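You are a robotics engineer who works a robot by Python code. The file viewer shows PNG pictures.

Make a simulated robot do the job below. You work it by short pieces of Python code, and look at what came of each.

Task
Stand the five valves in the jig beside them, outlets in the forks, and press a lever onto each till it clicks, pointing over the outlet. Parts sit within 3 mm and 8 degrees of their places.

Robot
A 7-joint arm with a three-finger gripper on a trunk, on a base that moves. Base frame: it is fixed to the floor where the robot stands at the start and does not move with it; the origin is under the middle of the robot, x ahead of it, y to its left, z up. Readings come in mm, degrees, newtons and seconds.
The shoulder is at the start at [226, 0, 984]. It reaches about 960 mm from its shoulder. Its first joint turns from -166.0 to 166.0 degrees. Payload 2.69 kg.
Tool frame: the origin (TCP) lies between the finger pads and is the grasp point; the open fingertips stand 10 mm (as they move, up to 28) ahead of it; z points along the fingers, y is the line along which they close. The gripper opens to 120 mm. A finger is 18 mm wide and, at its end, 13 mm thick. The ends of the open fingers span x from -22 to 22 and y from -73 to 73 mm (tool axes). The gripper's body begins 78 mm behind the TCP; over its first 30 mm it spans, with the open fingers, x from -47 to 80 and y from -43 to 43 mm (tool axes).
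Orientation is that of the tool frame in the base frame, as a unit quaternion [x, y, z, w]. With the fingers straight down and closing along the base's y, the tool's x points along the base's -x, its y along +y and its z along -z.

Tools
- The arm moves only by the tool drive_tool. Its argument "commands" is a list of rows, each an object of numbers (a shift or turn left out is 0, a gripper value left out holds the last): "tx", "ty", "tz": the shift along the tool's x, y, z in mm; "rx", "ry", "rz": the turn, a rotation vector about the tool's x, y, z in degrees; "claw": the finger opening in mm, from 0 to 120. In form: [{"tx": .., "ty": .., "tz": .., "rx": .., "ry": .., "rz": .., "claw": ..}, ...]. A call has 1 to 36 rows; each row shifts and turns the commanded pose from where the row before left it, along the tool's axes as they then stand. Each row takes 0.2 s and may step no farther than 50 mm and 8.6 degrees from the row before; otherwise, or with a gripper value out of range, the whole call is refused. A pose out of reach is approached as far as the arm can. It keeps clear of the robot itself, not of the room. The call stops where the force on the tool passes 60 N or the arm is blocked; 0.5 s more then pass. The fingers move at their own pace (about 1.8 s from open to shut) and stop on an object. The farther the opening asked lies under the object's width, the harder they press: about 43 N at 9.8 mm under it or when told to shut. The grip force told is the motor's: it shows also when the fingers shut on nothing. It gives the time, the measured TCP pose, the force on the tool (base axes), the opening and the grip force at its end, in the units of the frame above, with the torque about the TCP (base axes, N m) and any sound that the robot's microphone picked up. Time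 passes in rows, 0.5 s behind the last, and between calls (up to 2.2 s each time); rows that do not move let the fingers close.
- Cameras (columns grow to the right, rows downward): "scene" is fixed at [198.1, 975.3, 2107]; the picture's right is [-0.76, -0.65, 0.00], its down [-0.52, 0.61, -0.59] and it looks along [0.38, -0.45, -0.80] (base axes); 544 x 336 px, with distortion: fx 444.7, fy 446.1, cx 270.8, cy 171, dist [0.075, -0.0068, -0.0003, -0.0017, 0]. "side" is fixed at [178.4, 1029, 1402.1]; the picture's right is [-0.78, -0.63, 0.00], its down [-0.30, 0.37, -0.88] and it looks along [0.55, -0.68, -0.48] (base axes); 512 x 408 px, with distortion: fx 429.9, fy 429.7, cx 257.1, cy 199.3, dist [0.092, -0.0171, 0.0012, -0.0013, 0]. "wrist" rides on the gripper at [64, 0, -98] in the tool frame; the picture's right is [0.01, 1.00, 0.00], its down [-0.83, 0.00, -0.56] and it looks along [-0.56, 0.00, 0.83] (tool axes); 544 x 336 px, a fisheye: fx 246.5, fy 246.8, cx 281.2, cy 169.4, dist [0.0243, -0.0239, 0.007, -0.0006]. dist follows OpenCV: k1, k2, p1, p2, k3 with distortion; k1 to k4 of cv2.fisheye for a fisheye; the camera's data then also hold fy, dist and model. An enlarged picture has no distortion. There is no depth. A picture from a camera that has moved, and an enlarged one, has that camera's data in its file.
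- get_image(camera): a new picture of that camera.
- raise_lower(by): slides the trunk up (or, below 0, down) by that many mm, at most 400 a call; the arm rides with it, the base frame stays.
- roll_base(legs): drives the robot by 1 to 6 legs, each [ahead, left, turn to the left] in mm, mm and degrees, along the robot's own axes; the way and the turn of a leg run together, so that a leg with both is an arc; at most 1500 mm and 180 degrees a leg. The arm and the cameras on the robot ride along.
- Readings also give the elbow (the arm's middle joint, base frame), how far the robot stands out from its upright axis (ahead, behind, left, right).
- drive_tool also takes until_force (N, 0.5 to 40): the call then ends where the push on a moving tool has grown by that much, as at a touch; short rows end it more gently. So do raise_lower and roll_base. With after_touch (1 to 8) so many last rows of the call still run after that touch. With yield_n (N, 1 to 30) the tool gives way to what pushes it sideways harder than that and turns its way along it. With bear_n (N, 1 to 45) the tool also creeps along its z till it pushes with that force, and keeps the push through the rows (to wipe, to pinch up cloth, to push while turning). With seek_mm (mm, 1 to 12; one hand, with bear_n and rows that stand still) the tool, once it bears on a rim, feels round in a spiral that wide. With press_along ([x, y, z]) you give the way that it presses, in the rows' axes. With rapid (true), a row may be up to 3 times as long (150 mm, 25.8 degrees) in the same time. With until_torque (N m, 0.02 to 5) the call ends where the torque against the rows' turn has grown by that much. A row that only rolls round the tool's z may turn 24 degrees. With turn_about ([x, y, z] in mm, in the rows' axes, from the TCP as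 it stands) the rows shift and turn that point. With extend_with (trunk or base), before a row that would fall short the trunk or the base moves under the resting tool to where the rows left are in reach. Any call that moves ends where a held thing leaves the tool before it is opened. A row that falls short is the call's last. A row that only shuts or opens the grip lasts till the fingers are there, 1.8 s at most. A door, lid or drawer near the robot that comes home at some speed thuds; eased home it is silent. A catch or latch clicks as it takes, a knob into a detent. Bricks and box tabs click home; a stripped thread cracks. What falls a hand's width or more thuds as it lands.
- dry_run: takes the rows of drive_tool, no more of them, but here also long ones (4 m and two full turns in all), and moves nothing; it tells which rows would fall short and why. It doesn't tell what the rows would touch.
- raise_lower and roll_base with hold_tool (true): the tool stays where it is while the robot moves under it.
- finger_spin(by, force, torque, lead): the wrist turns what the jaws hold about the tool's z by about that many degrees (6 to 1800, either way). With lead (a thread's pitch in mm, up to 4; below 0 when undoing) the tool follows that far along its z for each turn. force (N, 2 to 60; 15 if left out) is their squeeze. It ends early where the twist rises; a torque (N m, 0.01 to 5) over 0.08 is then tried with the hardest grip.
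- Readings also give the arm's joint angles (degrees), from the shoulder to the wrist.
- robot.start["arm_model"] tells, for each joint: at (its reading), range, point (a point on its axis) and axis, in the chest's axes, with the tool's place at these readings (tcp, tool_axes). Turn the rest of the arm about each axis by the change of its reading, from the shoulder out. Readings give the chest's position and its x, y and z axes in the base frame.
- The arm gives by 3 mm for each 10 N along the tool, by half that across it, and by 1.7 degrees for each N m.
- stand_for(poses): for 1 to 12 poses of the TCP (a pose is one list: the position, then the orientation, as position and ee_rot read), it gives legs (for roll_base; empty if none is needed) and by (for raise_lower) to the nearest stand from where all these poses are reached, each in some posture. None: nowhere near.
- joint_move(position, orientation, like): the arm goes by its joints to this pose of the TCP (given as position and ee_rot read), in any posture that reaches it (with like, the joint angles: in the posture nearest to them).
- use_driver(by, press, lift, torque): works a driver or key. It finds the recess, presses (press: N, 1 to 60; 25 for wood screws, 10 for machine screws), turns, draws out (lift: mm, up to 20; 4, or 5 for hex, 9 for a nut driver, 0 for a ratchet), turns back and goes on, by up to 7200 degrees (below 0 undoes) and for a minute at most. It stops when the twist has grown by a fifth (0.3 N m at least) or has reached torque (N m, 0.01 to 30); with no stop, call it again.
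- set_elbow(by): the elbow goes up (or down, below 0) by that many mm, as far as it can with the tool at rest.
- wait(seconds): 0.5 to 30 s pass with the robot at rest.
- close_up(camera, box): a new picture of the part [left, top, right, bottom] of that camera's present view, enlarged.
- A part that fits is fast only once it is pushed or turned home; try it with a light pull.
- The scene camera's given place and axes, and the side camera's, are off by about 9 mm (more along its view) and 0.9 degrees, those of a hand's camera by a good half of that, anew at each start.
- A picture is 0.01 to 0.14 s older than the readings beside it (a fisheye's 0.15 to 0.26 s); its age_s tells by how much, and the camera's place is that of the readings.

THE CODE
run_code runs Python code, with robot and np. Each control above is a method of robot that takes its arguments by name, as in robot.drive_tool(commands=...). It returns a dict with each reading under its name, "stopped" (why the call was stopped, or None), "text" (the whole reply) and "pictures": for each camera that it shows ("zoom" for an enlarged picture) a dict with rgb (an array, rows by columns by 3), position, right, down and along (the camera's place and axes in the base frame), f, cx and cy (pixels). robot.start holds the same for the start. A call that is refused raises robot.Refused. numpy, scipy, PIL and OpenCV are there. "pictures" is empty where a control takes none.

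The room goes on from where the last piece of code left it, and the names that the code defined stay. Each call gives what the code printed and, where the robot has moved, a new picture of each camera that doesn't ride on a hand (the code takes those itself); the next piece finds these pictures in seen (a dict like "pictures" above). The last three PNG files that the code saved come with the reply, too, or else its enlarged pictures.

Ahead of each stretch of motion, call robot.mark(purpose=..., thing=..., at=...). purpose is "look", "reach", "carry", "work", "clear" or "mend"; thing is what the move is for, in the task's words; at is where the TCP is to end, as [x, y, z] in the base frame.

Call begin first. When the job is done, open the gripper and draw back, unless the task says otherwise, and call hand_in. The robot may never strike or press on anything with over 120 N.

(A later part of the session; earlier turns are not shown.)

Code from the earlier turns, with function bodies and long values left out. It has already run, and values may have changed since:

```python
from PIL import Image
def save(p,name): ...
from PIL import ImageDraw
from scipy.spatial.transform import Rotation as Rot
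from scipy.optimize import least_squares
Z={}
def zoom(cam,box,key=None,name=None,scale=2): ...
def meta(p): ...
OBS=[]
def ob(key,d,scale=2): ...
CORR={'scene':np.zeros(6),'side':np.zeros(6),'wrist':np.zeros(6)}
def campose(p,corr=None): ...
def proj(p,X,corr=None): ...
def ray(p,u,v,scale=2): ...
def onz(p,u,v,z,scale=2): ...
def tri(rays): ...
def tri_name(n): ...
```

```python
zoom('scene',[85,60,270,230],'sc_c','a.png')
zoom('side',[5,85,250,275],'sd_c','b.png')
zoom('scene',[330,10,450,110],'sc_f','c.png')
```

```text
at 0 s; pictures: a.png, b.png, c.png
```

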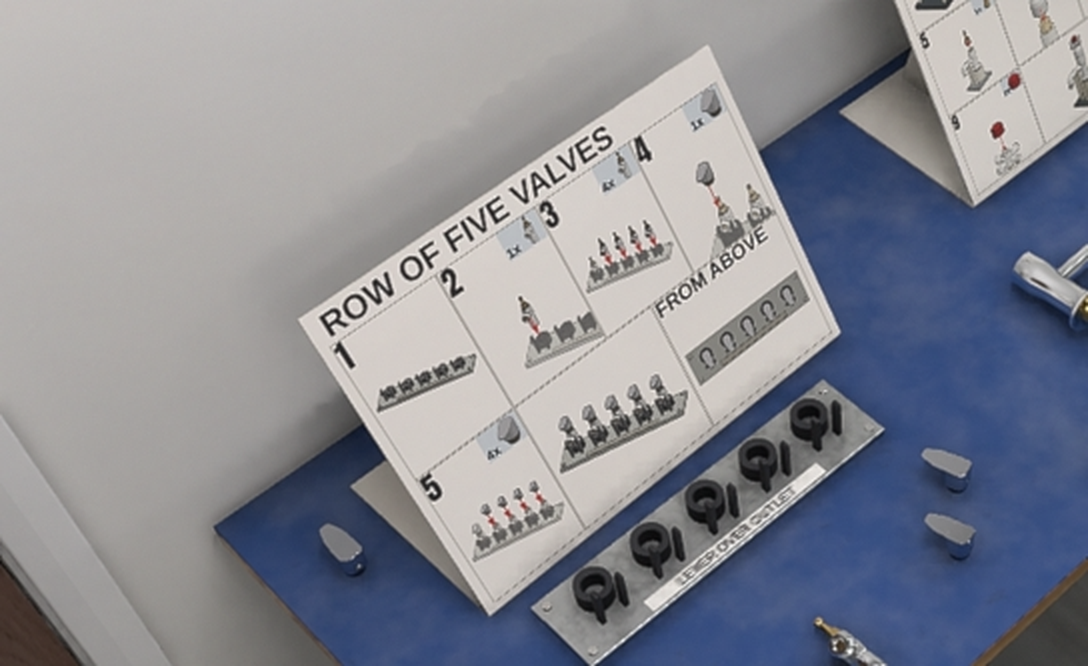

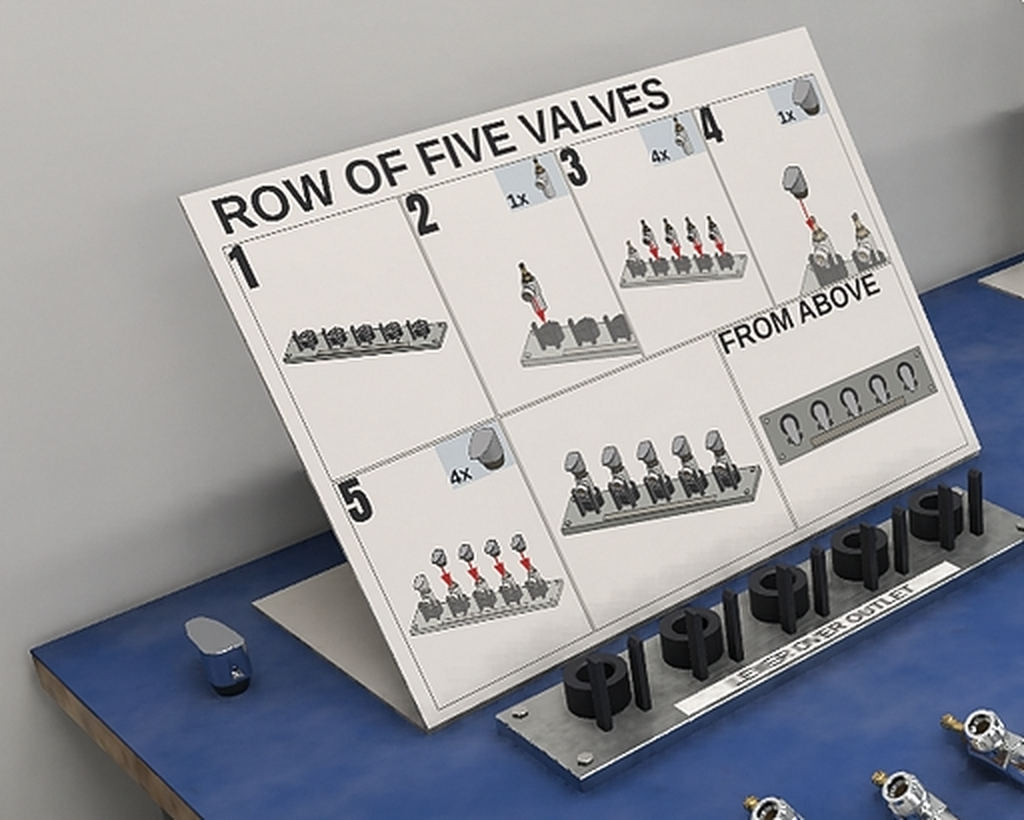

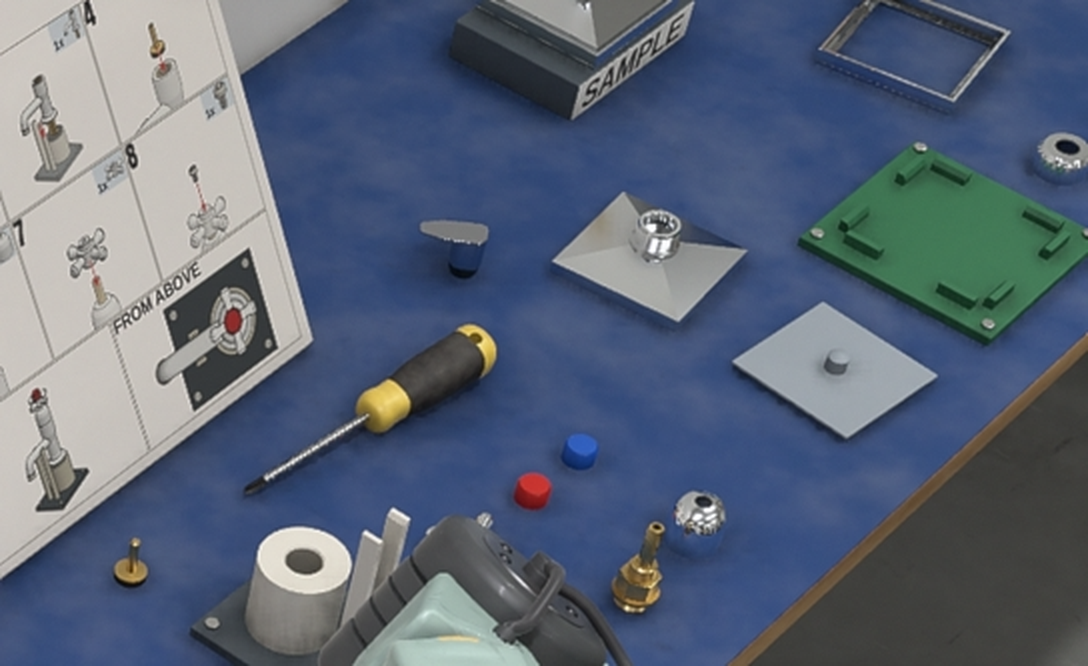

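```python
ob('sc_c',dict(kTL=(299,318),kTR=(708,44),kBL=(490,614),kBR=(841,333),kbackL=(351,486),tBL=(215,528),pbackL=(839,110),pBL=(973,207),L4t=(325,524)))
ob('sd_c',dict(kTL=(179,195),kTR=(805,27),kBL=(429,728),kBR=(981,449),kbackL=(252,604),tBL=(30,651),pbackL=(978,281),L4t=(191,619)))
ob('sc_l',dict(pBL=(268,121),tap=(474,292),wh=(617,25),L3t=(460,406),L2t=(200,456),L1t=(204,544),kBR=(88,293),wa=(638,256),waC=(637,306),waL=(584,270)))
ob('sd_l',dict(pBL=(198,321),tap=(502,431),wh=(647,193),L3t=(501,524),L2t=(128,577),L1t=(139,660),wa=(721,406),waC=(730,463),waL=(647,435),red=(860,191),blue=(899,169),pBR=(617,125),L5t=(706,45)))
ob('w0_l2',dict(pBL=(289,793),tap=(221,510),L3t=(422,423),L2t=(857,618),L1t=(990,540),kBR=(735,788),pbackL=(368,989),bFR=(873,676),bBR=(869,758),cFR=(850,655),cBR=(848,764)))
ob('w0_jig',dict(kBL=(823,742)))
ob('w0_l',dict(wh=(524,217),red=(349,146),blue=(298,143),pBR=(443,246)))
ob('sc_f',dict(wh=(303,561),red=(533,486),blue=(580,446),pBR=(314,341),L5t=(421,227)))
def bundle(samez=(),fixed=None,extra=None,verbose=True):
    names=sorted(set(o[1] for o in OBS)); names=[n for n in names if sum(o[1]==n for o in OBS)>=2 or (fixed and n in fixed)]
    X0=np.array([fixed[n][0] if fixed and n in fixed else tri_name(n)[0] for n in names]); idx={n:i for i,n in enumerate(names)}
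    cams=list(CORR)
    by={}
    for k,n,u,v in OBS:
        if n in idx: by.setdefault(k,[]).append((idx[n],u,v))
    by={k:np.array(v) for k,v in by.items()}
    def res(x):
        corr={c:x[6*i:6*i+6] for i,c in enumerate(cams)}; X=x[6*len(cams):].reshape(-1,3); r=[]
        for k,a in by.items(): r.append(((proj(Z[k],X[a[:,0].astype(int)],corr)-a[:,1:])/0.8).ravel())
        for c in cams:
            s=0.55 if c.startswith('wrist') else 1
            r.append(corr[c]/(np.array([5,5,8,.55,.55,.55])*s))
        for g,sg in samez:
            z=X[[idx[n] for n in g],2]; r.append((z-z.mean())/sg)
        if fixed:
            for n,(P,sg) in fixed.items(): r.append((X[idx[n]]-P)/sg)
        if extra: r.append(extra({n:X[i] for n,i in idx.items()},corr))
        return np.concatenate(r)
    s=least_squares(res,np.r_[np.concatenate([CORR[c] for c in cams]),X0.ravel()],loss='soft_l1',x_scale='jac')
    for i,c in enumerate(cams): CORR[c]=s.x[6*i:6*i+6]
    P={n:s.x[6*len(cams):].reshape(-1,3)[i] for n,i in idx.items()}
    if verbose:
        print(CORR, 'rms',np.sqrt(np.mean(s.fun**2)))
        for k,n,u,v in OBS:
            if n in P:
                e=proj(Z[k],P[n])-[u,v]
                if np.linalg.norm(e)>2: print('bad',k,n,e)
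    return P
SZ=[(['bFL','bBL','bBR','bFR'],.2),(['cFL','cBL','cBR','cFR'],.2),(['r1','r2','r3','r4','r5'],.2),(['s1','s2','s3','s4','s5'],.3),(['o1','o2','o3','o4','o5'],.3),(['i1','i2','i3','i4','i5'],.3),(['L1t','L2t','L3t','L4t','L5t'],.4),(['kBL','kBR','pBL','pBR'],.4),(['kbackL','pbackL'],.4),(['red','blue'],.3)]
P=bundle(SZ)
for n in P: print(n,P[n])
```

```text
{'scene': array([-5.87,  0.68,  3.23, -0.38,  0.79, -0.18]), 'side': array([ 4.93, -1.55, -6.94, -0.32, -0.24,  0.48]), 'wrist': array([-0.3 , -0.06,  0.79, -0.11, -0.1 , -0.08])} rms 0.49684067784048735
bad w0_jig r1 [-2.07  0.14]
bad w0_l pBR [ 1.76 -1.3 ]
L1t [708.13 323.42 849.13]
L2t [753.6  271.91 849.09]
L3t [649.31 130.04 849.14]
L4t [1094.09  661.3   849.14]
L5t [ 881.87 -542.7   849.17]
bBL [901.14 587.72 831.05]
bBR [876.8  267.   831.08]
bFL [840.75 592.5  831.07]
bFR [817.02 272.   831.09]
blue [ 701.73 -449.1   830.19]
cBL [910.97 596.62 828.14]
cBR [886.15 256.59 828.16]
cFL [831.7  602.24 828.12]
cFR [806.42 263.23 828.17]
i1 [704.76 686.35 828.12]
i2 [678.61 626.55 828.06]
i3 [673.64 574.21 828.04]
i4 [638.07 523.47 828.02]
i5 [641.73 454.73 828.08]
kBL [934.14 622.65 824.77]
kBR [911.93 202.06 824.68]
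kTL [1086.37  613.8  1085.  ]
kTR [1064.41  192.65 1084.62]
kbackL [1125.64  613.01  822.63]
o1 [742.75 706.2  851.93]
o2 [719.34 639.36 851.9 ]
o3 [715.22 581.92 851.88]
o4 [680.06 529.34 851.83]
o5 [682.67 466.66 851.77]
pBL [918.81  -6.62 824.65]
pBR [ 885.87 -429.49  824.73]
pbackL [1111.37  -22.27  822.67]
r1 [878.6  552.84 847.07]
r2 [874.03 491.03 847.01]
r3 [869.62 428.61 847.01]
r4 [864.89 366.39 846.94]
r5 [859.62 304.89 847.02]
red [ 705.33 -399.18  830.21]
s1 [780.23 698.36 828.65]
s2 [755.29 624.29 828.74]
s3 [749.34 562.93 828.7 ]
s4 [713.3  508.91 828.71]
s5 [718.17 451.73 828.64]
tBL [1182.23  717.39  820.77]
tap [699.61  42.7  844.83]
wa [635.74 -66.75 835.35]
waC [616.24 -40.85 819.78]
waL [663.34 -44.18 819.28]
wh [ 755.16 -207.02  877.36]
at 0 s; pictures: none, as the robot has not moved
```

```python
print(meta(zoom('wrist',[305,200,365,250],'w0_v5','a.png')))
print(meta(zoom('side',[225,240,270,276],'sd_v5','b.png')))
print(meta(zoom('side',[135,220,190,264],'sd_r1','c.png')))
```

```text
{'position': array([ 306.3,  338. , 1182.7]), 'right': array([-0.01,  1.  ,  0.  ]), 'down': array([0.83, 0.  , 0.56]), 'along': array([ 0.56,  0.  , -0.83]), 'f': 2025.4, 'cx': -197.1, 'cy': -211.0, 'age_s': 0.206, 'cam': 'wrist'}
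{'position': array([ 178.4, 1029. , 1402.1]), 'right': array([-0.78, -0.63,  0.  ]), 'down': array([-0.3 ,  0.37, -0.88]), 'along': array([ 0.55, -0.68, -0.48]), 'f': 4896.2, 'cx': 364.9, 'cy': -462.0, 'age_s': 0.035, 'cam': 'side'}
{'position': array([ 178.4, 1029. , 1402.1]), 'right': array([-0.78, -0.63,  0.  ]), 'down': array([-0.3 ,  0.37, -0.88]), 'along': array([ 0.55, -0.68, -0.48]), 'f': 4017.2, 'cx': 1133.5, 'cy': -191.8, 'age_s': 0.035, 'cam': 'side'}
at 0 s; pictures: a.png, b.png, c.png
```

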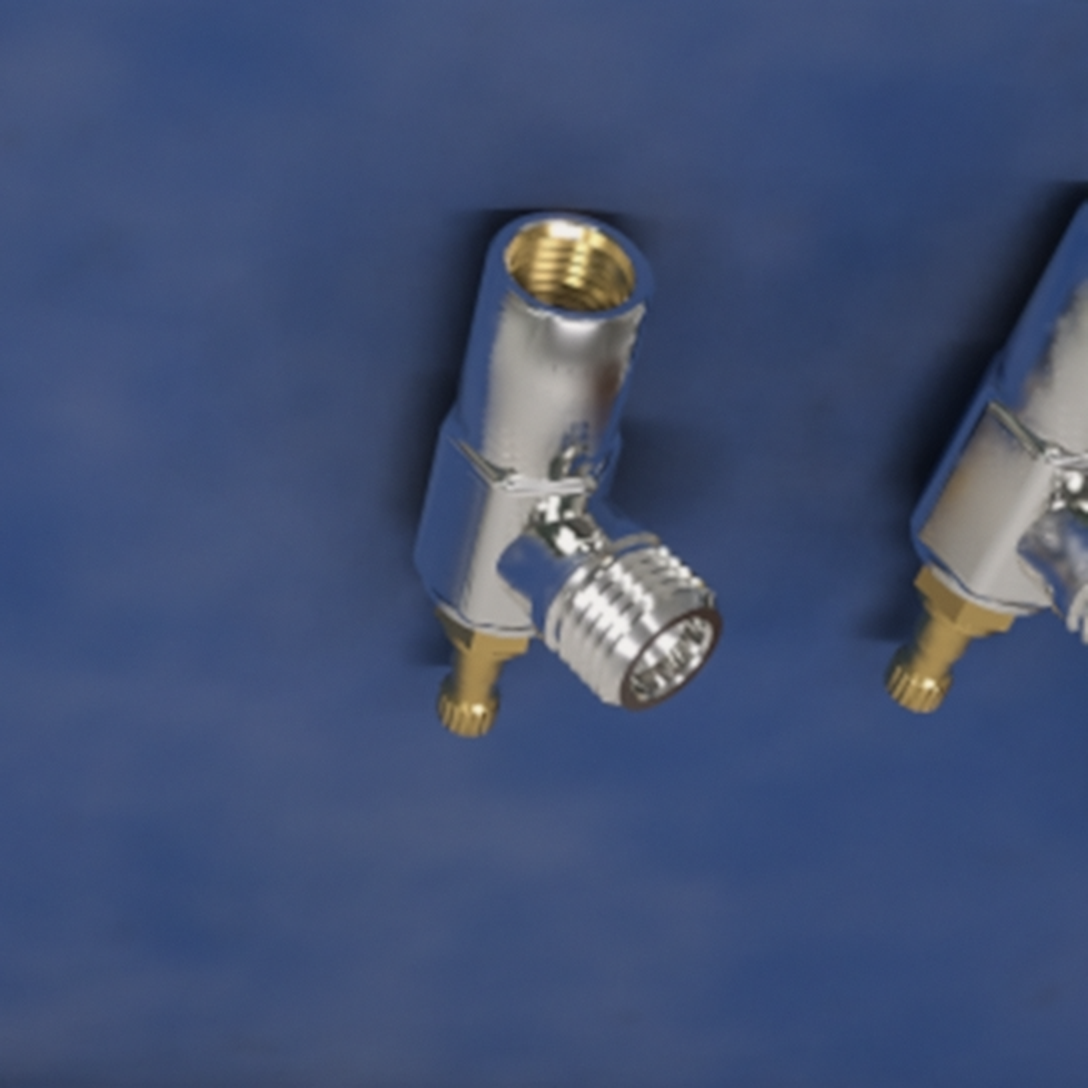

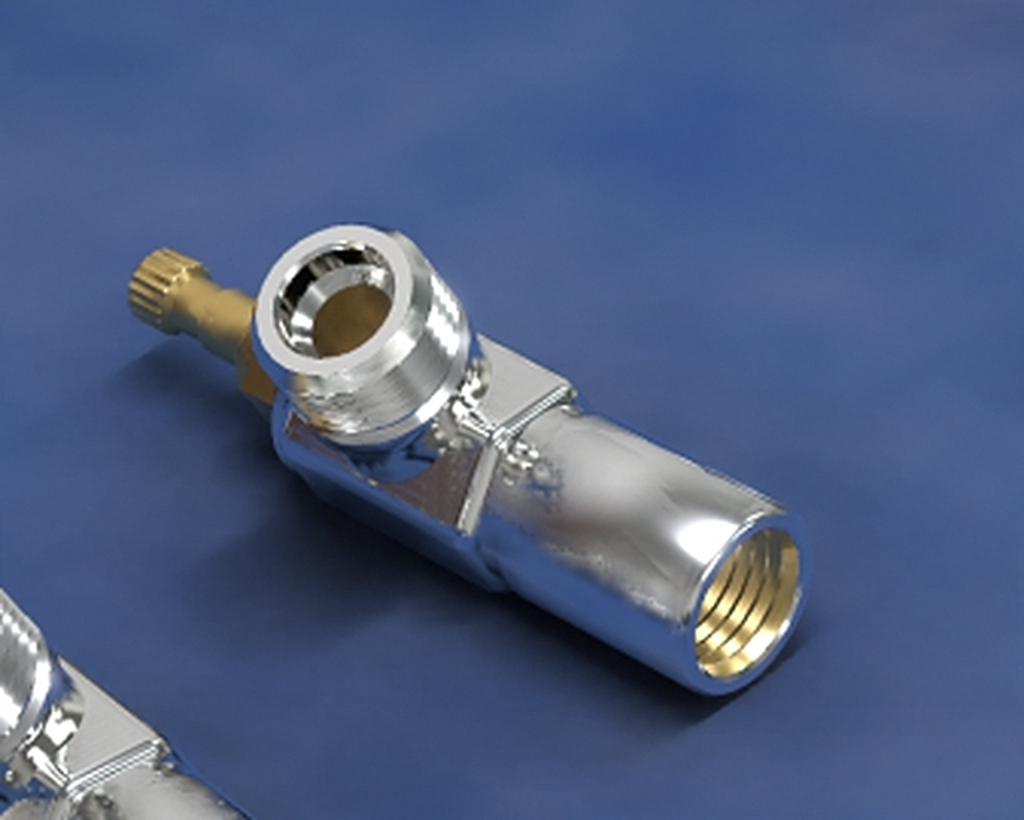

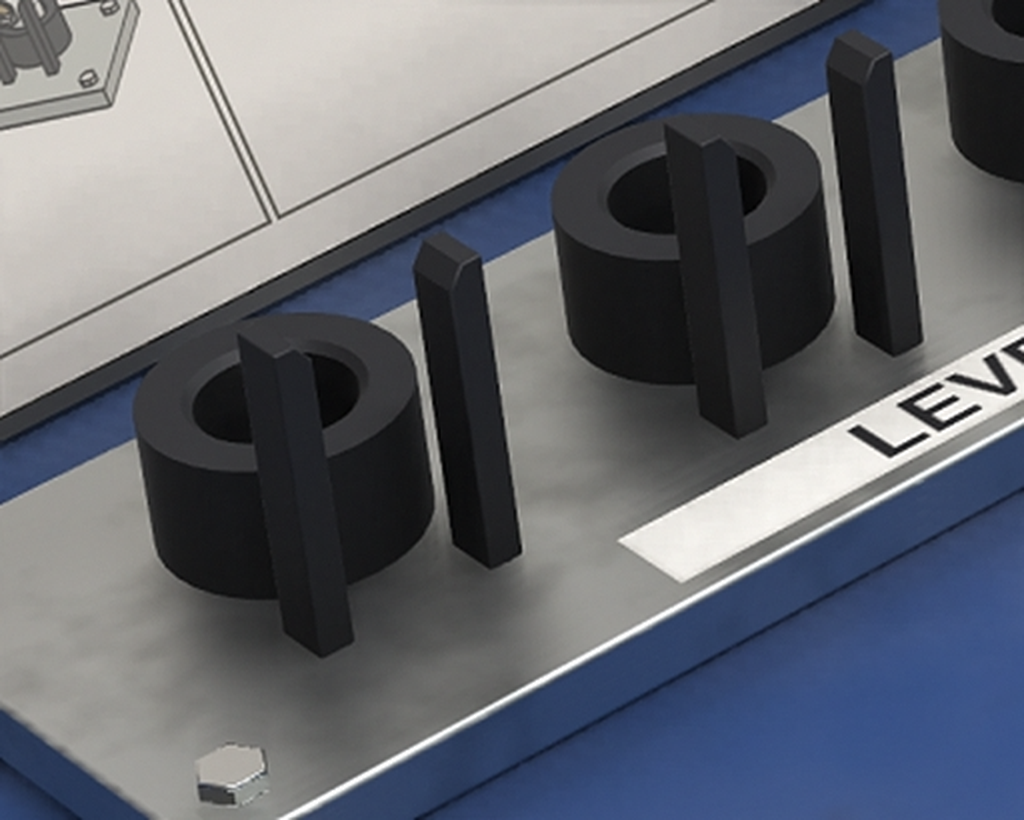

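```python
ob('w0_v5',dict(i5=(571,265),o5=(671,659),s5=(469,708)))
ob('sd_v5',dict(i5=(747,603),o5=(334,300),s5=(168,291)))
ob('sd_r1',dict(r1=(275,391),r2=(687,186),bFL=(232,766)))
P=bundle(SZ)
def nrm(v): v=np.array(v,float); return v/np.linalg.norm(v)
def circ(c,e1,e2,r,n=48,ph=0):
    t=np.linspace(0,2*np.pi,n+1)+ph; return np.array(c)+r*(np.outer(np.cos(t),e1)+np.outer(np.sin(t),e2))
ex,ey,ez=np.eye(3)
# valve frame: x=outlet (u), y=w, z=axis (a)
def valve_model():
    L=[circ([0,0,0],ex,ey,10),circ([0,0,30],ex,ey,10)]
    h0=circ([0,0,30],ex,ey,12.1,6);h1=circ([0,0,55],ex,ey,12.1,6);L+=[h0,h1]+[np.array([a,b]) for a,b in zip(h0,h1)]
    L+=[circ([27.3,0,40.5],ey,ez,9),circ([24,0,40.5],ey,ez,10.4),circ([16,0,40.5],ey,ez,10.4)]
    L+=[circ([0,0,62],ex,ey,6.5),circ([0,0,74],ex,ey,4.2),circ([0,0,79],ex,ey,4.2)]
    return L
def jig_model():
    L=[circ([0,0,19],ex,ey,18),circ([0,0,19],ex,ey,12),circ([0,0,17.5],ex,ey,10.5),circ([0,0,0],ex,ey,18)]
    for s in(1,-1):
        b=np.array([[19,11*s,0],[27,11*s,0],[27,16*s,0],[19,16*s,0],[19,11*s,0]]);t=b+[0,0,42]
        L+=[b,t]+[np.array([p,q]) for p,q in zip(b,t)]
    return L
def place(L,R,t): return [l@R.T+t for l in L]
def overlay(p,L,name,scale=2,col=(255,0,0)):
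    im=Image.fromarray(p['rgb']); im=im.resize((im.width*scale,im.height*scale),Image.LANCZOS); d=ImageDraw.Draw(im)
    for l in L:
        q=(proj(p,l)+0.5)*scale-0.5; d.line([tuple(x) for x in q],fill=col,width=1)
    im.save(name)
def vframe(k):
    a=nrm(P['s%d'%k]-P['i%d'%k]); o=P['o%d'%k]-P['i%d'%k]; u=o-a*(o@a)
    print(k,'len',np.linalg.norm(P['s%d'%k]-P['i%d'%k]).round(1),'ao',(o@a).round(1),'ur',np.linalg.norm(u).round(1),'lean',np.degrees(np.arccos(nrm(u)[2])).round(1),'yaw',np.degrees(np.arctan2(a[1],a[0])).round(1))
    u=nrm(u); return np.array([u,np.cross(a,u),a]).T,P['i%d'%k]
VF={k:vframe(k) for k in range(1,6)}
jd=nrm(P['bFR']+P['bBR']-P['bFL']-P['bBL']); jd[2]=0; ju=np.cross(jd,ez); RJ=np.array([ju,jd,ez]).T; print(RJ)
overlay(Z['w0_v5'],place(valve_model(),*VF[5]),'a.png')
overlay(Z['sd_v5'],place(valve_model(),*VF[5]),'b.png')
overlay(Z['sd_r1'],place(jig_model(),RJ,P['r1']-[0,0,19])+place(jig_model(),RJ,P['r2']-[0,0,19]),'c.png')
```

```text
{'scene': array([-5.72,  0.59,  3.19, -0.37,  0.78, -0.18]), 'side': array([ 4.71, -1.92, -6.87, -0.32, -0.24,  0.46]), 'wrist': array([-0.25, -0.16,  0.94, -0.16, -0.11, -0.09])} rms 0.5278675791021581
bad w0_jig r1 [-1.96  0.45]
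bad w0_l pBR [ 1.83 -1.37]
1 len 76.4 ao 40.5 ur 27.7 lean 30.0 yaw 9.1
2 len 76.6 ao 40.3 ur 27.9 lean 30.7 yaw -1.6
3 len 76.5 ao 40.0 ur 27.6 lean 30.0 yaw -8.4
4 len 76.6 ao 40.2 ur 27.6 lean 29.9 yaw -10.9
5 len 76.4 ao 40.0 ur 27.9 lean 30.2 yaw -2.0
[[-1.   -0.07  0.  ]
 [ 0.07 -1.    0.  ]
 [ 0.    0.    1.  ]]
at 0 s; pictures: a.png, b.png, c.png
```

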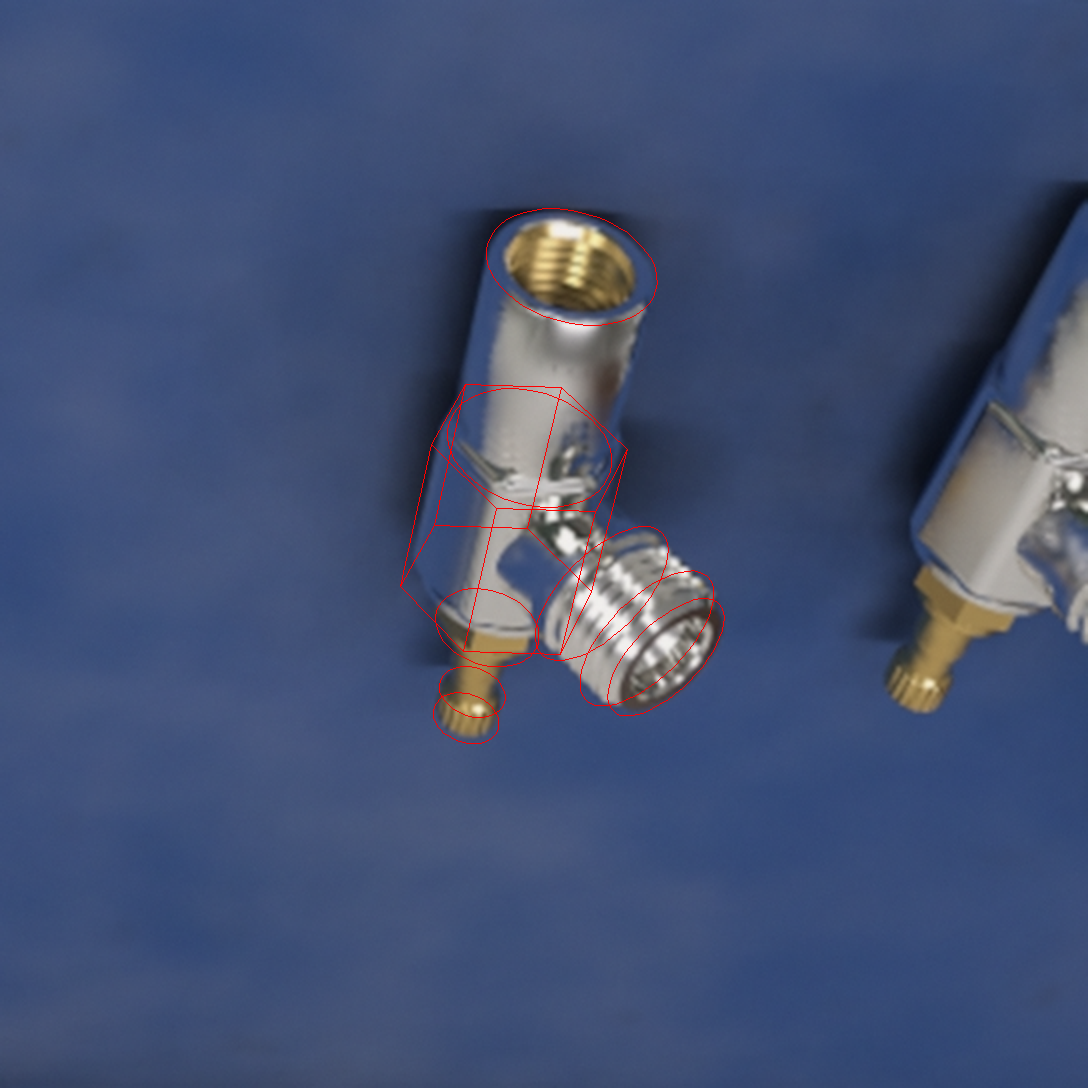

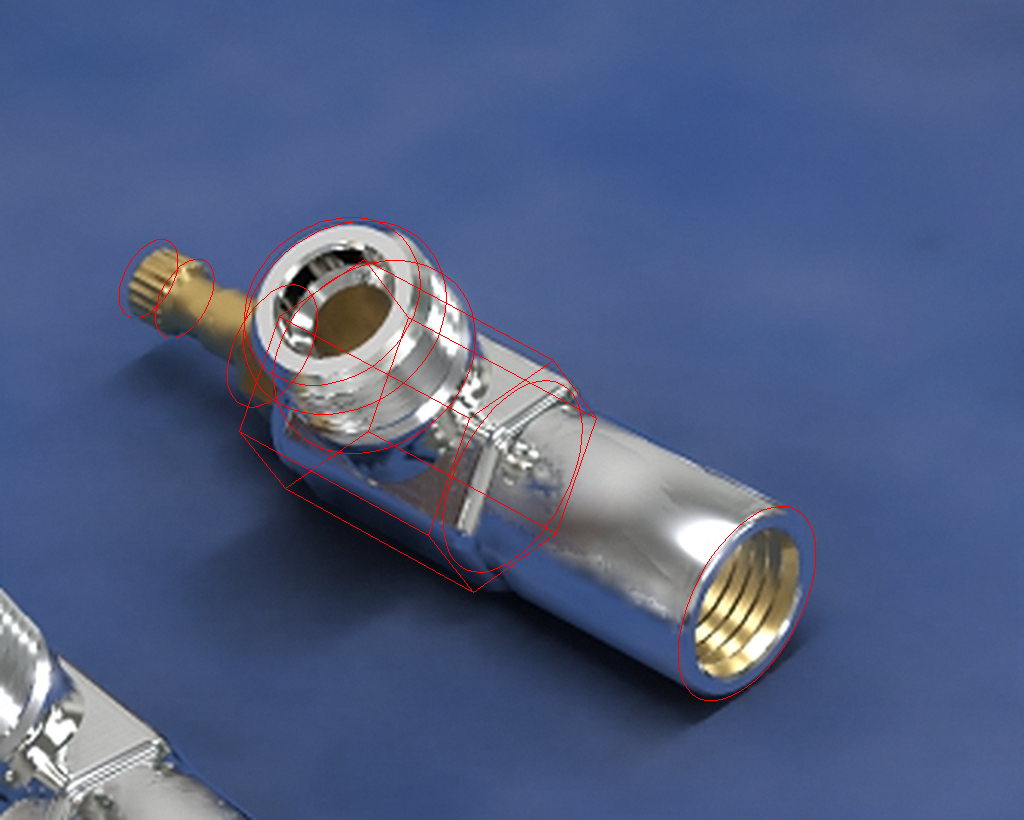

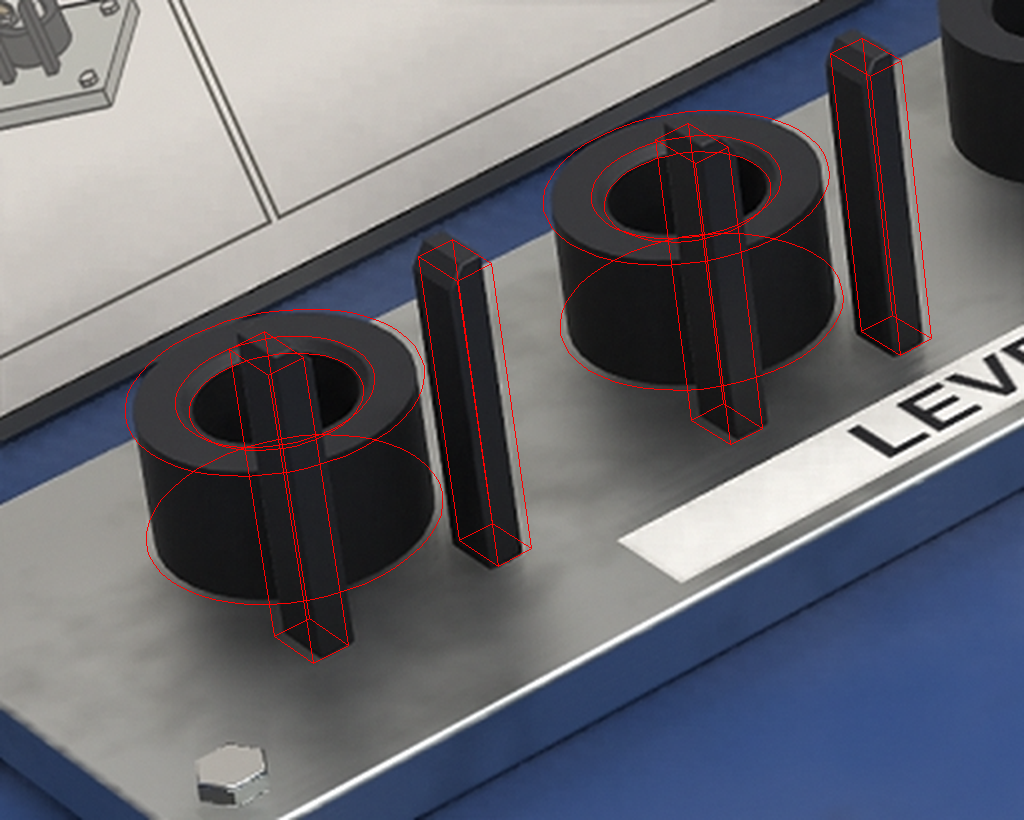

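```python
zoom('side',[375,85,480,205],'sd_g0','a.png')
zoom('scene',[335,135,435,245],'sc_g0','b.png')
zoom('side',[258,200,304,244],'sd_L1','c.png')
```

```text
at 0 s; pictures: a.png, b.png, c.png
```

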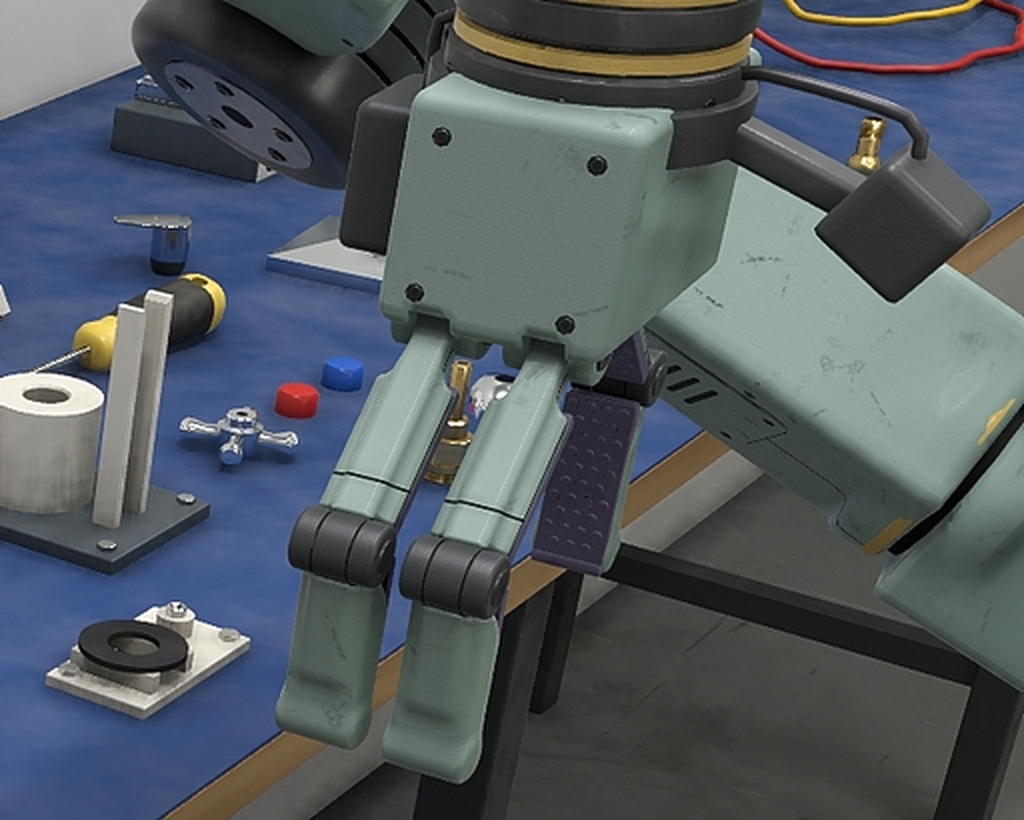

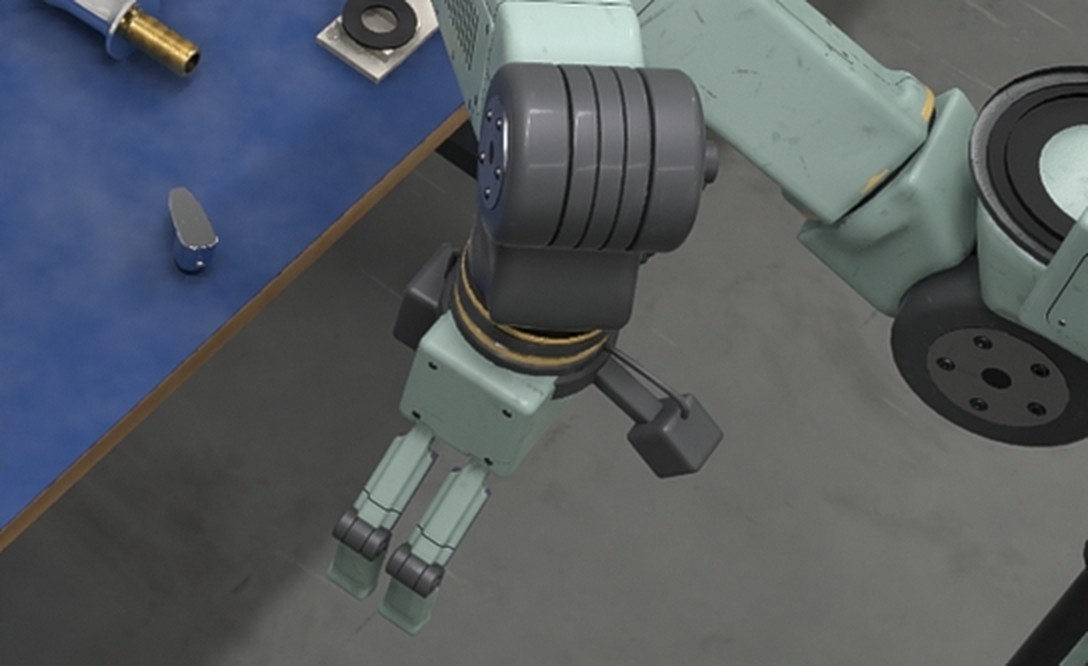

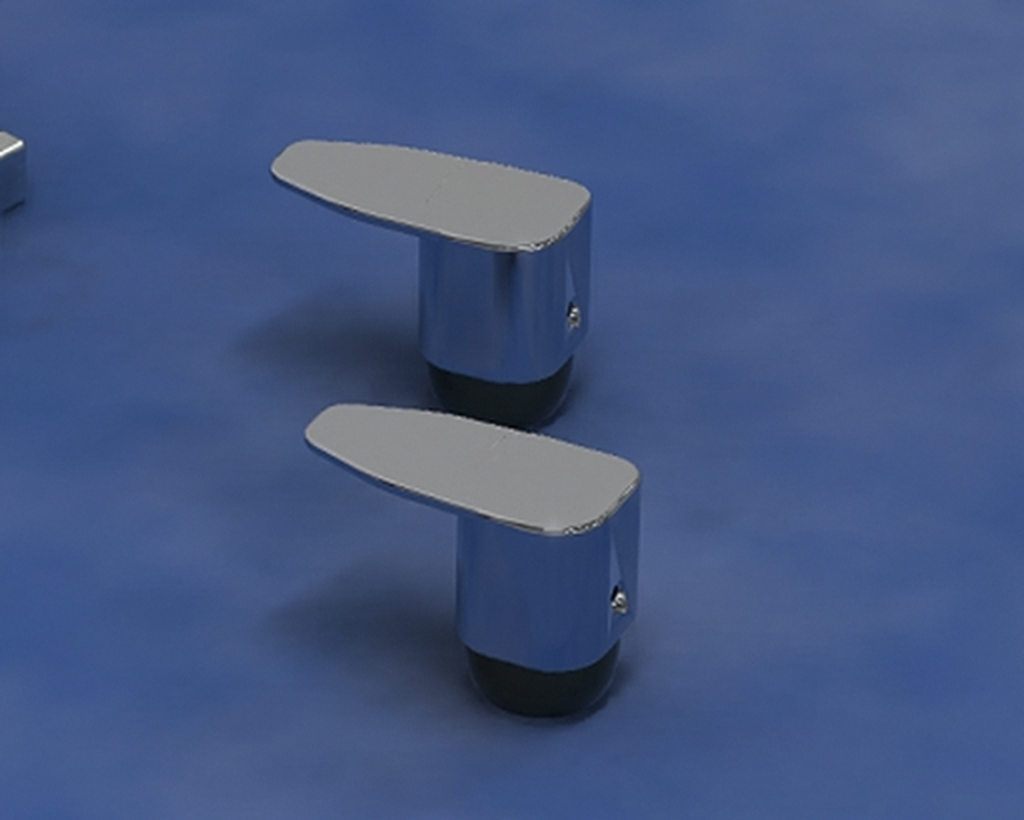

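```python
print(robot.start['ee_rot'],robot.start['position'])
r=robot.get_image(camera='wrist'); print(r.keys()); print(r['text'])
ST=robot.start
def pose_of(r): return np.array(r['position'],float),Rot.from_quat(r['ee_rot']).as_matrix()
for k in Z: Z[k]['tool']=pose_of(ST)
t0,R0=pose_of(ST)
for a,b in [((441,136),(433,366)),((598,165),(507,413)),((414,292),(416,414)),((565,325),(488,461)),((893,300),(663,479)),((990,213),(723,435)),((816,231),(628,435)),((343,243),(392,337))]:
    X,e=tri([ray(Z['sd_g0'],*a),ray(Z['sc_g0'],*b)]); print((X-t0)@R0,np.round(e,1))
# lever top outline
pts=[(305,434),(314,418),(335,405),(400,408),(480,421),(560,440),(620,457),(638,472),(630,495),(600,520),(565,529),(530,526),(450,504),(380,480),(325,455)]
Q=np.array([onz(Z['sd_L1'],u,v,849.1) for u,v in pts]); print(Q)
AM=robot.start['arm_model']; pt=np.array(AM['point']); print(np.linalg.norm(pt[3]-pt[1]),np.linalg.norm(pt[5]-pt[3]))
```

```text
[0.001, 1.0, 0.0, 0.0] [370.1, 337.4, 1083.5]
dict_keys(['stopped', 'text', 'taken', 'pictures'])
taken
[ -22.08   40.62 -126.72] [0.5 0.5]
[  12.08   40.06 -126.48] [0.8 0.8]
[-22.35  40.26 -90.25] [0.6 0.6]
[ 11.9   39.99 -90.  ] [0.7 0.7]
[ 70.31   8.3  -99.59] [0.2 0.2]
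[  80.23  -13.99 -115.31] [0.7 0.7]
[  51.17    7.34 -110.98] [0.7 0.7]
[-50.47  14.14 -89.04] [1. 1.]
[[707.78 326.25 849.1 ]
 [709.24 322.42 849.1 ]
 [709.02 318.18 849.1 ]
 [701.89 313.52 849.1 ]
 [691.76 309.63 849.1 ]
 [680.84 306.95 849.1 ]
 [672.33 305.49 849.1 ]
 [668.4  306.99 849.1 ]
 [666.02 312.1  849.1 ]
 [665.6  319.29 849.1 ]
 [667.88 323.77 849.1 ]
 [671.8  325.95 849.1 ]
 [682.92 328.1  849.1 ]
 [693.42 329.09 849.1 ]
 [702.64 328.69 849.1 ]]
361.7506876289249 361.73874550564807
at 0 s; pictures: none, as the robot has not moved
```

```python
from scipy.sparse import lil_matrix
TOBS=[]
def tob(key,d,scale=2):
    for n,(u,v) in d.items(): TOBS.append((key,n,(u+0.5)/scale-0.5,(v+0.5)/scale-0.5))
# screws: A(-x,back) B(+x,back) C(-x,front) D(+x,front) on +y face; a b c d on -y face
SCR=np.array([17.1,38.,-126.6,-90.1])
def screw(n,s): return np.array([s[0]*(1 if n in 'BDbd' else -1), s[1]*(1 if n.isupper() else -1), s[2] if n in 'ABab' else s[3]])
tob('sd_g0',dict(A=(441,136),B=(598,165),C=(414,292),D=(565,325)))
tob('sc_g0',dict(A=(433,366),B=(507,413),C=(416,414),D=(488,461)))
for k in Z: Z[k]['st']=0
DP={}
def bundle(samez=None,extra=None,verbose=True,pn=(0.3,0.06)):
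    global SCR
    samez=SZ if samez is None else samez
    names=sorted(set(o[1] for o in OBS)); names=[n for n in names if len(set((Z[o[0]]['cam'],Z[o[0]]['st'] if Z[o[0]]['cam']=='wrist' else 0) for o in OBS if o[1]==n))>=2]
    X0=np.array([tri_name(n)[0] for n in names]); idx={n:i for i,n in enumerate(names)}
    cams=list(CORR); by={}
    for k,n,u,v in OBS:
        if n in idx: by.setdefault(k,[]).append((idx[n],u,v))
    by={k:np.array(v) for k,v in by.items()}
    sts=sorted(set([Z[k]['st'] for k in by if Z[k]['cam']=='wrist']+[Z[o[0]]['st'] for o in TOBS])); n0=18+4; n1=n0+6*len(sts)
    def unpack(x): return {c:x[6*i:6*i+6] for i,c in enumerate(cams)},x[18:22],{s:x[n0+6*i:n0+6*i+6] for i,s in enumerate(sts)},x[n1:].reshape(-1,3)
    def pw(p,X,corr,dp):
        if p['cam']=='wrist':
            d=dp[p['st']]; t=p['tool'][0]; X=Rot.from_rotvec(-np.radians(d[3:])).apply(X-t-d[:3])+t
        return proj(p,X,corr)
    def pt_(p,n,s,corr,dp):
        d=dp[p['st']]; t,R=p['tool']; return proj(p,t+d[:3]+Rot.from_rotvec(np.radians(d[3:])).apply(R@screw(n,s)),corr)
    def res(x):
        corr,s,dp,X=unpack(x); r=[]
        for k,a in by.items(): r.append(((pw(Z[k],X[a[:,0].astype(int)],corr,dp)-a[:,1:])/0.8).ravel())
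        for k,n,u,v in TOBS: r.append((pt_(Z[k],n,s,corr,dp)-[u,v])/0.8)
        for c in cams: r.append(corr[c]/(np.array([5,5,8,.55,.55,.55])*(0.55 if c=='wrist' else 1)))
        for d in dp.values(): r.append(d/np.repeat(pn,3))
        for g,sg in samez:
            z=X[[idx[n] for n in g],2]; r.append((z-z.mean())/sg)
        if extra: r.append(extra({n:X[i] for n,i in idx.items()},corr))
        return np.concatenate(r)
    s=least_squares(res,np.r_[np.concatenate([CORR[c] for c in cams]),SCR,np.zeros(6*len(sts)),X0.ravel()],loss='soft_l1',f_scale=1.5,x_scale='jac',max_nfev=40)
    corr,SCR,dp,X=unpack(s.x); CORR.update(corr); DP.update(dp)
    P={n:X[i] for n,i in idx.items()}
    if verbose:
        print(CORR,SCR,'rms',np.sqrt(np.mean(s.fun**2)).round(2)); print(dp)
        for k,n,u,v in OBS:
            if n in P:
                e=pw(Z[k],P[n],corr,dp)-[u,v]
                if np.linalg.norm(e)>2: print('bad',k,n,e)
        for k,n,u,v in TOBS:
            e=pt_(Z[k],n,SCR,corr,dp)-[u,v]
            if np.linalg.norm(e)>2: print('bad',k,n,e)
    return P
P=bundle()
for n in ['r1','r2','r3','r4','r5','i5','s5','o5','cFL','L1t','L2t','L4t','L5t','kTL','kBL','tBL']: print(n,P[n])
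VF={k:vframe(k) for k in range(1,6)}
AX=np.array(AM['axis']);AX/=np.linalg.norm(AX,axis=1)[:,None];PT=np.array(AM['point']);Q0=np.array(AM['at']);RNG=np.array(AM['range'])
def fk(q):
    R=np.eye(3);t=np.zeros(3);pts=[]
    for i in range(7):
        pts.append(R@PT[i]+t)
        Ri=Rot.from_rotvec(AX[i]*np.radians(q[i]-Q0[i])).as_matrix()
        t=t+R@(PT[i]-Ri@PT[i]);R=R@Ri
    return R@np.array(AM['tcp'])+t,R@np.array(AM['tool_axes']).T,np.array(pts)
print(fk(np.zeros(7)))
for u,v in [(355,665),(713,330)]: print('edge',onz(Z['sc_l'],u,v,P['cFL'][2]-10))
print('edge',onz(Z['sc_v'],567,665,P['cFL'][2]-10),onz(Z['sc_v'],104,665,P['cFL'][2]-10))
```

```text
{'scene': array([-0.98,  2.47,  2.09, -0.37,  0.78, -0.07]), 'side': array([ 6.77, -2.73, -8.6 , -0.38, -0.11,  0.45]), 'wrist': array([ 0.19, -2.84, -2.81, -0.06, -0.16,  0.01])} [  17.16   41.06 -128.31  -92.03] rms 0.52
{0: array([ 0.02,  0.  , -0.01, -0.  , -0.  , -0.  ])}
bad w0_jig r1 [-1.96  0.42]
bad w0_l pBR [ 1.77 -1.31]
r1 [873.5  551.92 848.8 ]
r2 [868.73 489.9  848.74]
r3 [864.23 427.87 848.71]
r4 [859.4  365.73 848.63]
r5 [854.01 304.42 848.72]
i5 [636.97 454.02 829.74]
s5 [713.2  451.18 830.35]
o5 [677.26 466.5  854.1 ]
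cFL [826.79 601.24 829.66]
L1t [702.85 323.14 850.85]
L2t [748.14 271.65 850.8 ]
L4t [1088.37  659.87  850.83]
L5t [ 874.71 -541.47  850.89]
kTL [1082.06  611.99 1085.49]
kBL [929.07 621.46 826.25]
tBL [1178.81  715.06  820.61]
1 len 76.3 ao 40.5 ur 27.6 lean 30.0 yaw 9.0
2 len 76.6 ao 40.2 ur 27.8 lean 30.7 yaw -1.8
3 len 76.4 ao 39.9 ur 27.5 lean 30.0 yaw -8.6
4 len 76.5 ao 40.1 ur 27.5 lean 30.0 yaw -11.0
5 len 76.3 ao 40.0 ur 27.8 lean 30.2 yaw -2.1
(array([ 100.02,    0.04, -955.44]), array([[-1.,  0., -0.],
       [ 0.,  1., -0.],
       [ 0., -0., -1.]]), array([[ 100.  ,    0.  ,  100.  ],
       [ 100.  ,    0.  ,    0.  ],
       [ 100.02,   -0.03, -108.04],
       [ 135.31,    0.04, -360.03],
       [ 100.09,   -0.  , -475.19],
       [ 100.06,    0.06, -720.04],
       [ 100.08,    0.07, -790.04]]))
edge [586.08 315.27 819.66]
edge [559.34 -57.73 819.66]
edge [614.   650.73 819.66] [731.56 749.83 819.66]
at 0 s; pictures: none, as the robot has not moved
```

```python
def Rv(v): return Rot.from_rotvec(np.radians(v)).as_matrix()
def ik(t,R,chest,q0,w=0.02):
    def f(q):
        p,Rm,_=fk(q); return np.r_[p+chest-t,300*Rot.from_matrix(Rm@R.T).as_rotvec(),w*(q-q0)]
    s=least_squares(f,np.clip(q0,RNG[:,0]+.1,RNG[:,1]-.1),bounds=(RNG[:,0],RNG[:,1])); return s.x,np.linalg.norm(s.fun[:6])
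TH=20.; TIP=27.5
def tool_in_valve(th,a1,u0):
    # tool axes in valve frame (u,w,a); u0: u of the pair's stem-side tip corner; a1: where the single finger's inlet-side edge crosses u=0
    s,c=np.sin(np.radians(th)),np.cos(np.radians(th))
    z=np.array([-c,0,-s]); x=np.array([s,0,-c]); y=np.cross(z,x)
    e=np.array([0,0,a1])-9*x          # on centre line
    lam=(u0-(e-22*x)[0])/z[0]
    return e+(lam-TIP)*z,np.array([x,y,z]).T
tg,Rg=tool_in_valve(TH,44,-9.8); print(tg,Rg)
keys=[]
for k in (5,1):
    Rk,tk=VF[k]; keys.append(('pick%d'%k,Rk@tg+tk,Rk@Rg))
    keys.append(('place%d'%k,RJ@tg+P['r%d'%k]+[0,0,-11],RJ@Rg))
Rd=np.diag([-1.,1,-1])
keys+=[('L1',np.array([675,315,860]),Rd),('L3',np.array([615,135,860]),Rd),('Lp5',np.array([854,304,940]),Rv([0,0,176])@Rd),('L4',np.array([1060,665,860]),Rv([-6,0,0])@Rd)]
for bx,by,dz in [(100,480,0),(100,480,50),(150,400,50),(180,300,50)]:
    chest=np.array([127+bx,by,984.7+dz]); print('---',bx,by,dz)
    for n,t,R in keys:
        q,e=ik(t,R,chest,np.array([20,114,-54,104,-54,90,-53.])); print(n,t,q.round(0),round(e,1),'elbow',(fk(q)[2][3]+chest).round(0))
ps=[list(t)+list(Rot.from_matrix(R).as_quat()) for n,t,R in keys]
print(robot.stand_for(poses=ps[:7])['text']); print(robot.stand_for(poses=ps)['text'])
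```

```text
[23.57  0.   62.15] [[ 0.34  0.   -0.94]
 [ 0.   -1.    0.  ]
 [-0.94 -0.   -0.34]]
--- 100 480 0
pick5 [699.35 463.54 850.61] [  44.  108.  -94.  111.  -67.  115. -107.] 0.0 elbow [ 597.  265. 1093.]
place5 [830.51 306.19 899.88] [  98.   95.  -93.  138. -156.   45. -102.] 0.0 elbow [ 313.  120. 1014.]
pick1 [759.56 706.73 850.72] [   2.  109. -105.   77.  -63.  115. -112.] 0.0 elbow [ 672.  502. 1092.]
place1 [850.   553.69 899.95] [  50.  119. -103.  139. -152.   78.  -62.] 0.0 elbow [ 560.  260. 1153.]
L1 [675 315 860] [  86.   91.  -73.  124.  -79.  104. -141.] 0.0 elbow [ 383.  123. 1004.]
L3 [615 135 860] [ 104.   87.  -71.  112.  -85.  108. -172.] 0.0 elbow [272. 122. 980.]
Lp5 [854 304 940] [ 63. 118. -92.  83. -62.  91.  24.] 0.0 elbow [ 505.  212. 1151.]
L4 [1060  665  860] [ -10.   98.  -91.   11.  -94.   96. -159.] 36.9 elbow [ 671.  578. 1037.]
--- 100 480 50
pick5 [699.35 463.54 850.61] [  44.  102.  -97.  111.  -73.  113. -105.] 0.0 elbow [ 607.  262. 1105.]
place5 [830.51 306.19 899.88] [  98.   86.  -99.  137. -164.   46. -106.] 0.0 elbow [ 312.  120. 1005.]
pick1 [759.56 706.73 850.72] [   3.  101. -103.   78.  -70.  115. -110.] 0.0 elbow [ 683.  498. 1096.]
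place1 [850.   553.69 899.95] [  44.  116. -113.  139. -160.   81.  -57.] 0.0 elbow [ 585.  273. 1181.]
L1 [675 315 860] [  89.   95.  -82.  126.  -82.   93. -142.] 0.0 elbow [ 370.  122. 1069.]
L3 [615 135 860] [ 105.   85.  -77.  114.  -90.  104. -172.] 2.1 elbow [ 265.  125. 1009.]
Lp5 [854 304 940] [ 63. 115. -95.  86. -65.  87.  25.] 0.0 elbow [ 507.  203. 1182.]
L4 [1060  665  860] [ -10.   95.  -92.   11.  -93.   93. -159.] 32.5 elbow [ 674.  579. 1063.]
--- 150 400 50
pick5 [699.35 463.54 850.61] [ 35. 100. -95. 116. -66. 113. -90.] 0.0 elbow [ 689.  226. 1092.]
place5 [830.51 306.19 899.88] [  97.   61.  -95.  147. -164.   65. -127.] 20.3 elbow [375.  85. 858.]
pick1 [759.56 706.73 850.72] [  -8.  100. -102.   74.  -66.  115. -102.] 0.0 elbow [ 725.  483. 1090.]
place1 [850.   553.69 899.95] [  27.  119. -114.  141. -149.   94.  -48.] 0.0 elbow [ 679.  285. 1197.]
L1 [675 315 860] [  86.   93.  -79.  139.  -80.   95. -126.] 0.0 elbow [ 438.   44. 1061.]
L3 [615 135 860] [ 113.   91.  -80.  131.  -83.   97. -162.] 0.0 elbow [ 266.   56. 1046.]
Lp5 [854 304 940] [ 65. 124. -96. 102. -57.  78.  36.] 0.0 elbow [ 536.  142. 1233.]
L4 [1060  665  860] [ -17.   95.  -93.   11.  -92.   95. -152.] 16.4 elbow [ 709.  541. 1064.]
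--- 180 300 50
pick5 [699.35 463.54 850.61] [ 20.  97. -94. 112. -62. 111. -78.] 0.0 elbow [ 756.  213. 1076.]
place5 [830.51 306.19 899.88] [  50.  124. -120.  147. -164.   79.  -48.] 59.7 elbow [ 628.   83. 1221.]
pick1 [759.56 706.73 850.72] [ -26.  100. -109.   55.  -61.  115. -104.] 0.0 elbow [ 713.  486. 1088.]
place1 [850.   553.69 899.95] [   7.  118. -115.  133. -138.  101.  -44.] 0.0 elbow [ 734.  295. 1190.]
L1 [675 315 860] [  71.   95.  -78.  146.  -77.   93. -103.] 0.0 elbow [ 558.  -26. 1071.]
L3 [615 135 860] [ 110.   85.  -75.  147.  -80.  102. -143.] 0.0 elbow [ 314.  -49. 1015.]
Lp5 [854 304 940] [ 59. 124. -92. 110. -58.  77.  51.] 0.0 elbow [ 592.   62. 1235.]
L4 [1060  665  860] [ -25.   95.  -91.   11.  -93.   94. -144.] 31.0 elbow [ 717.  485. 1064.]
legs: [[150.0, 450.0, 0.0]]
by: -100.0
legs: [[300.0, 525.0, 0.0], [0.0, 0.0, 60.0]]
by: -100.0
at 0 s; pictures: scene, side
```

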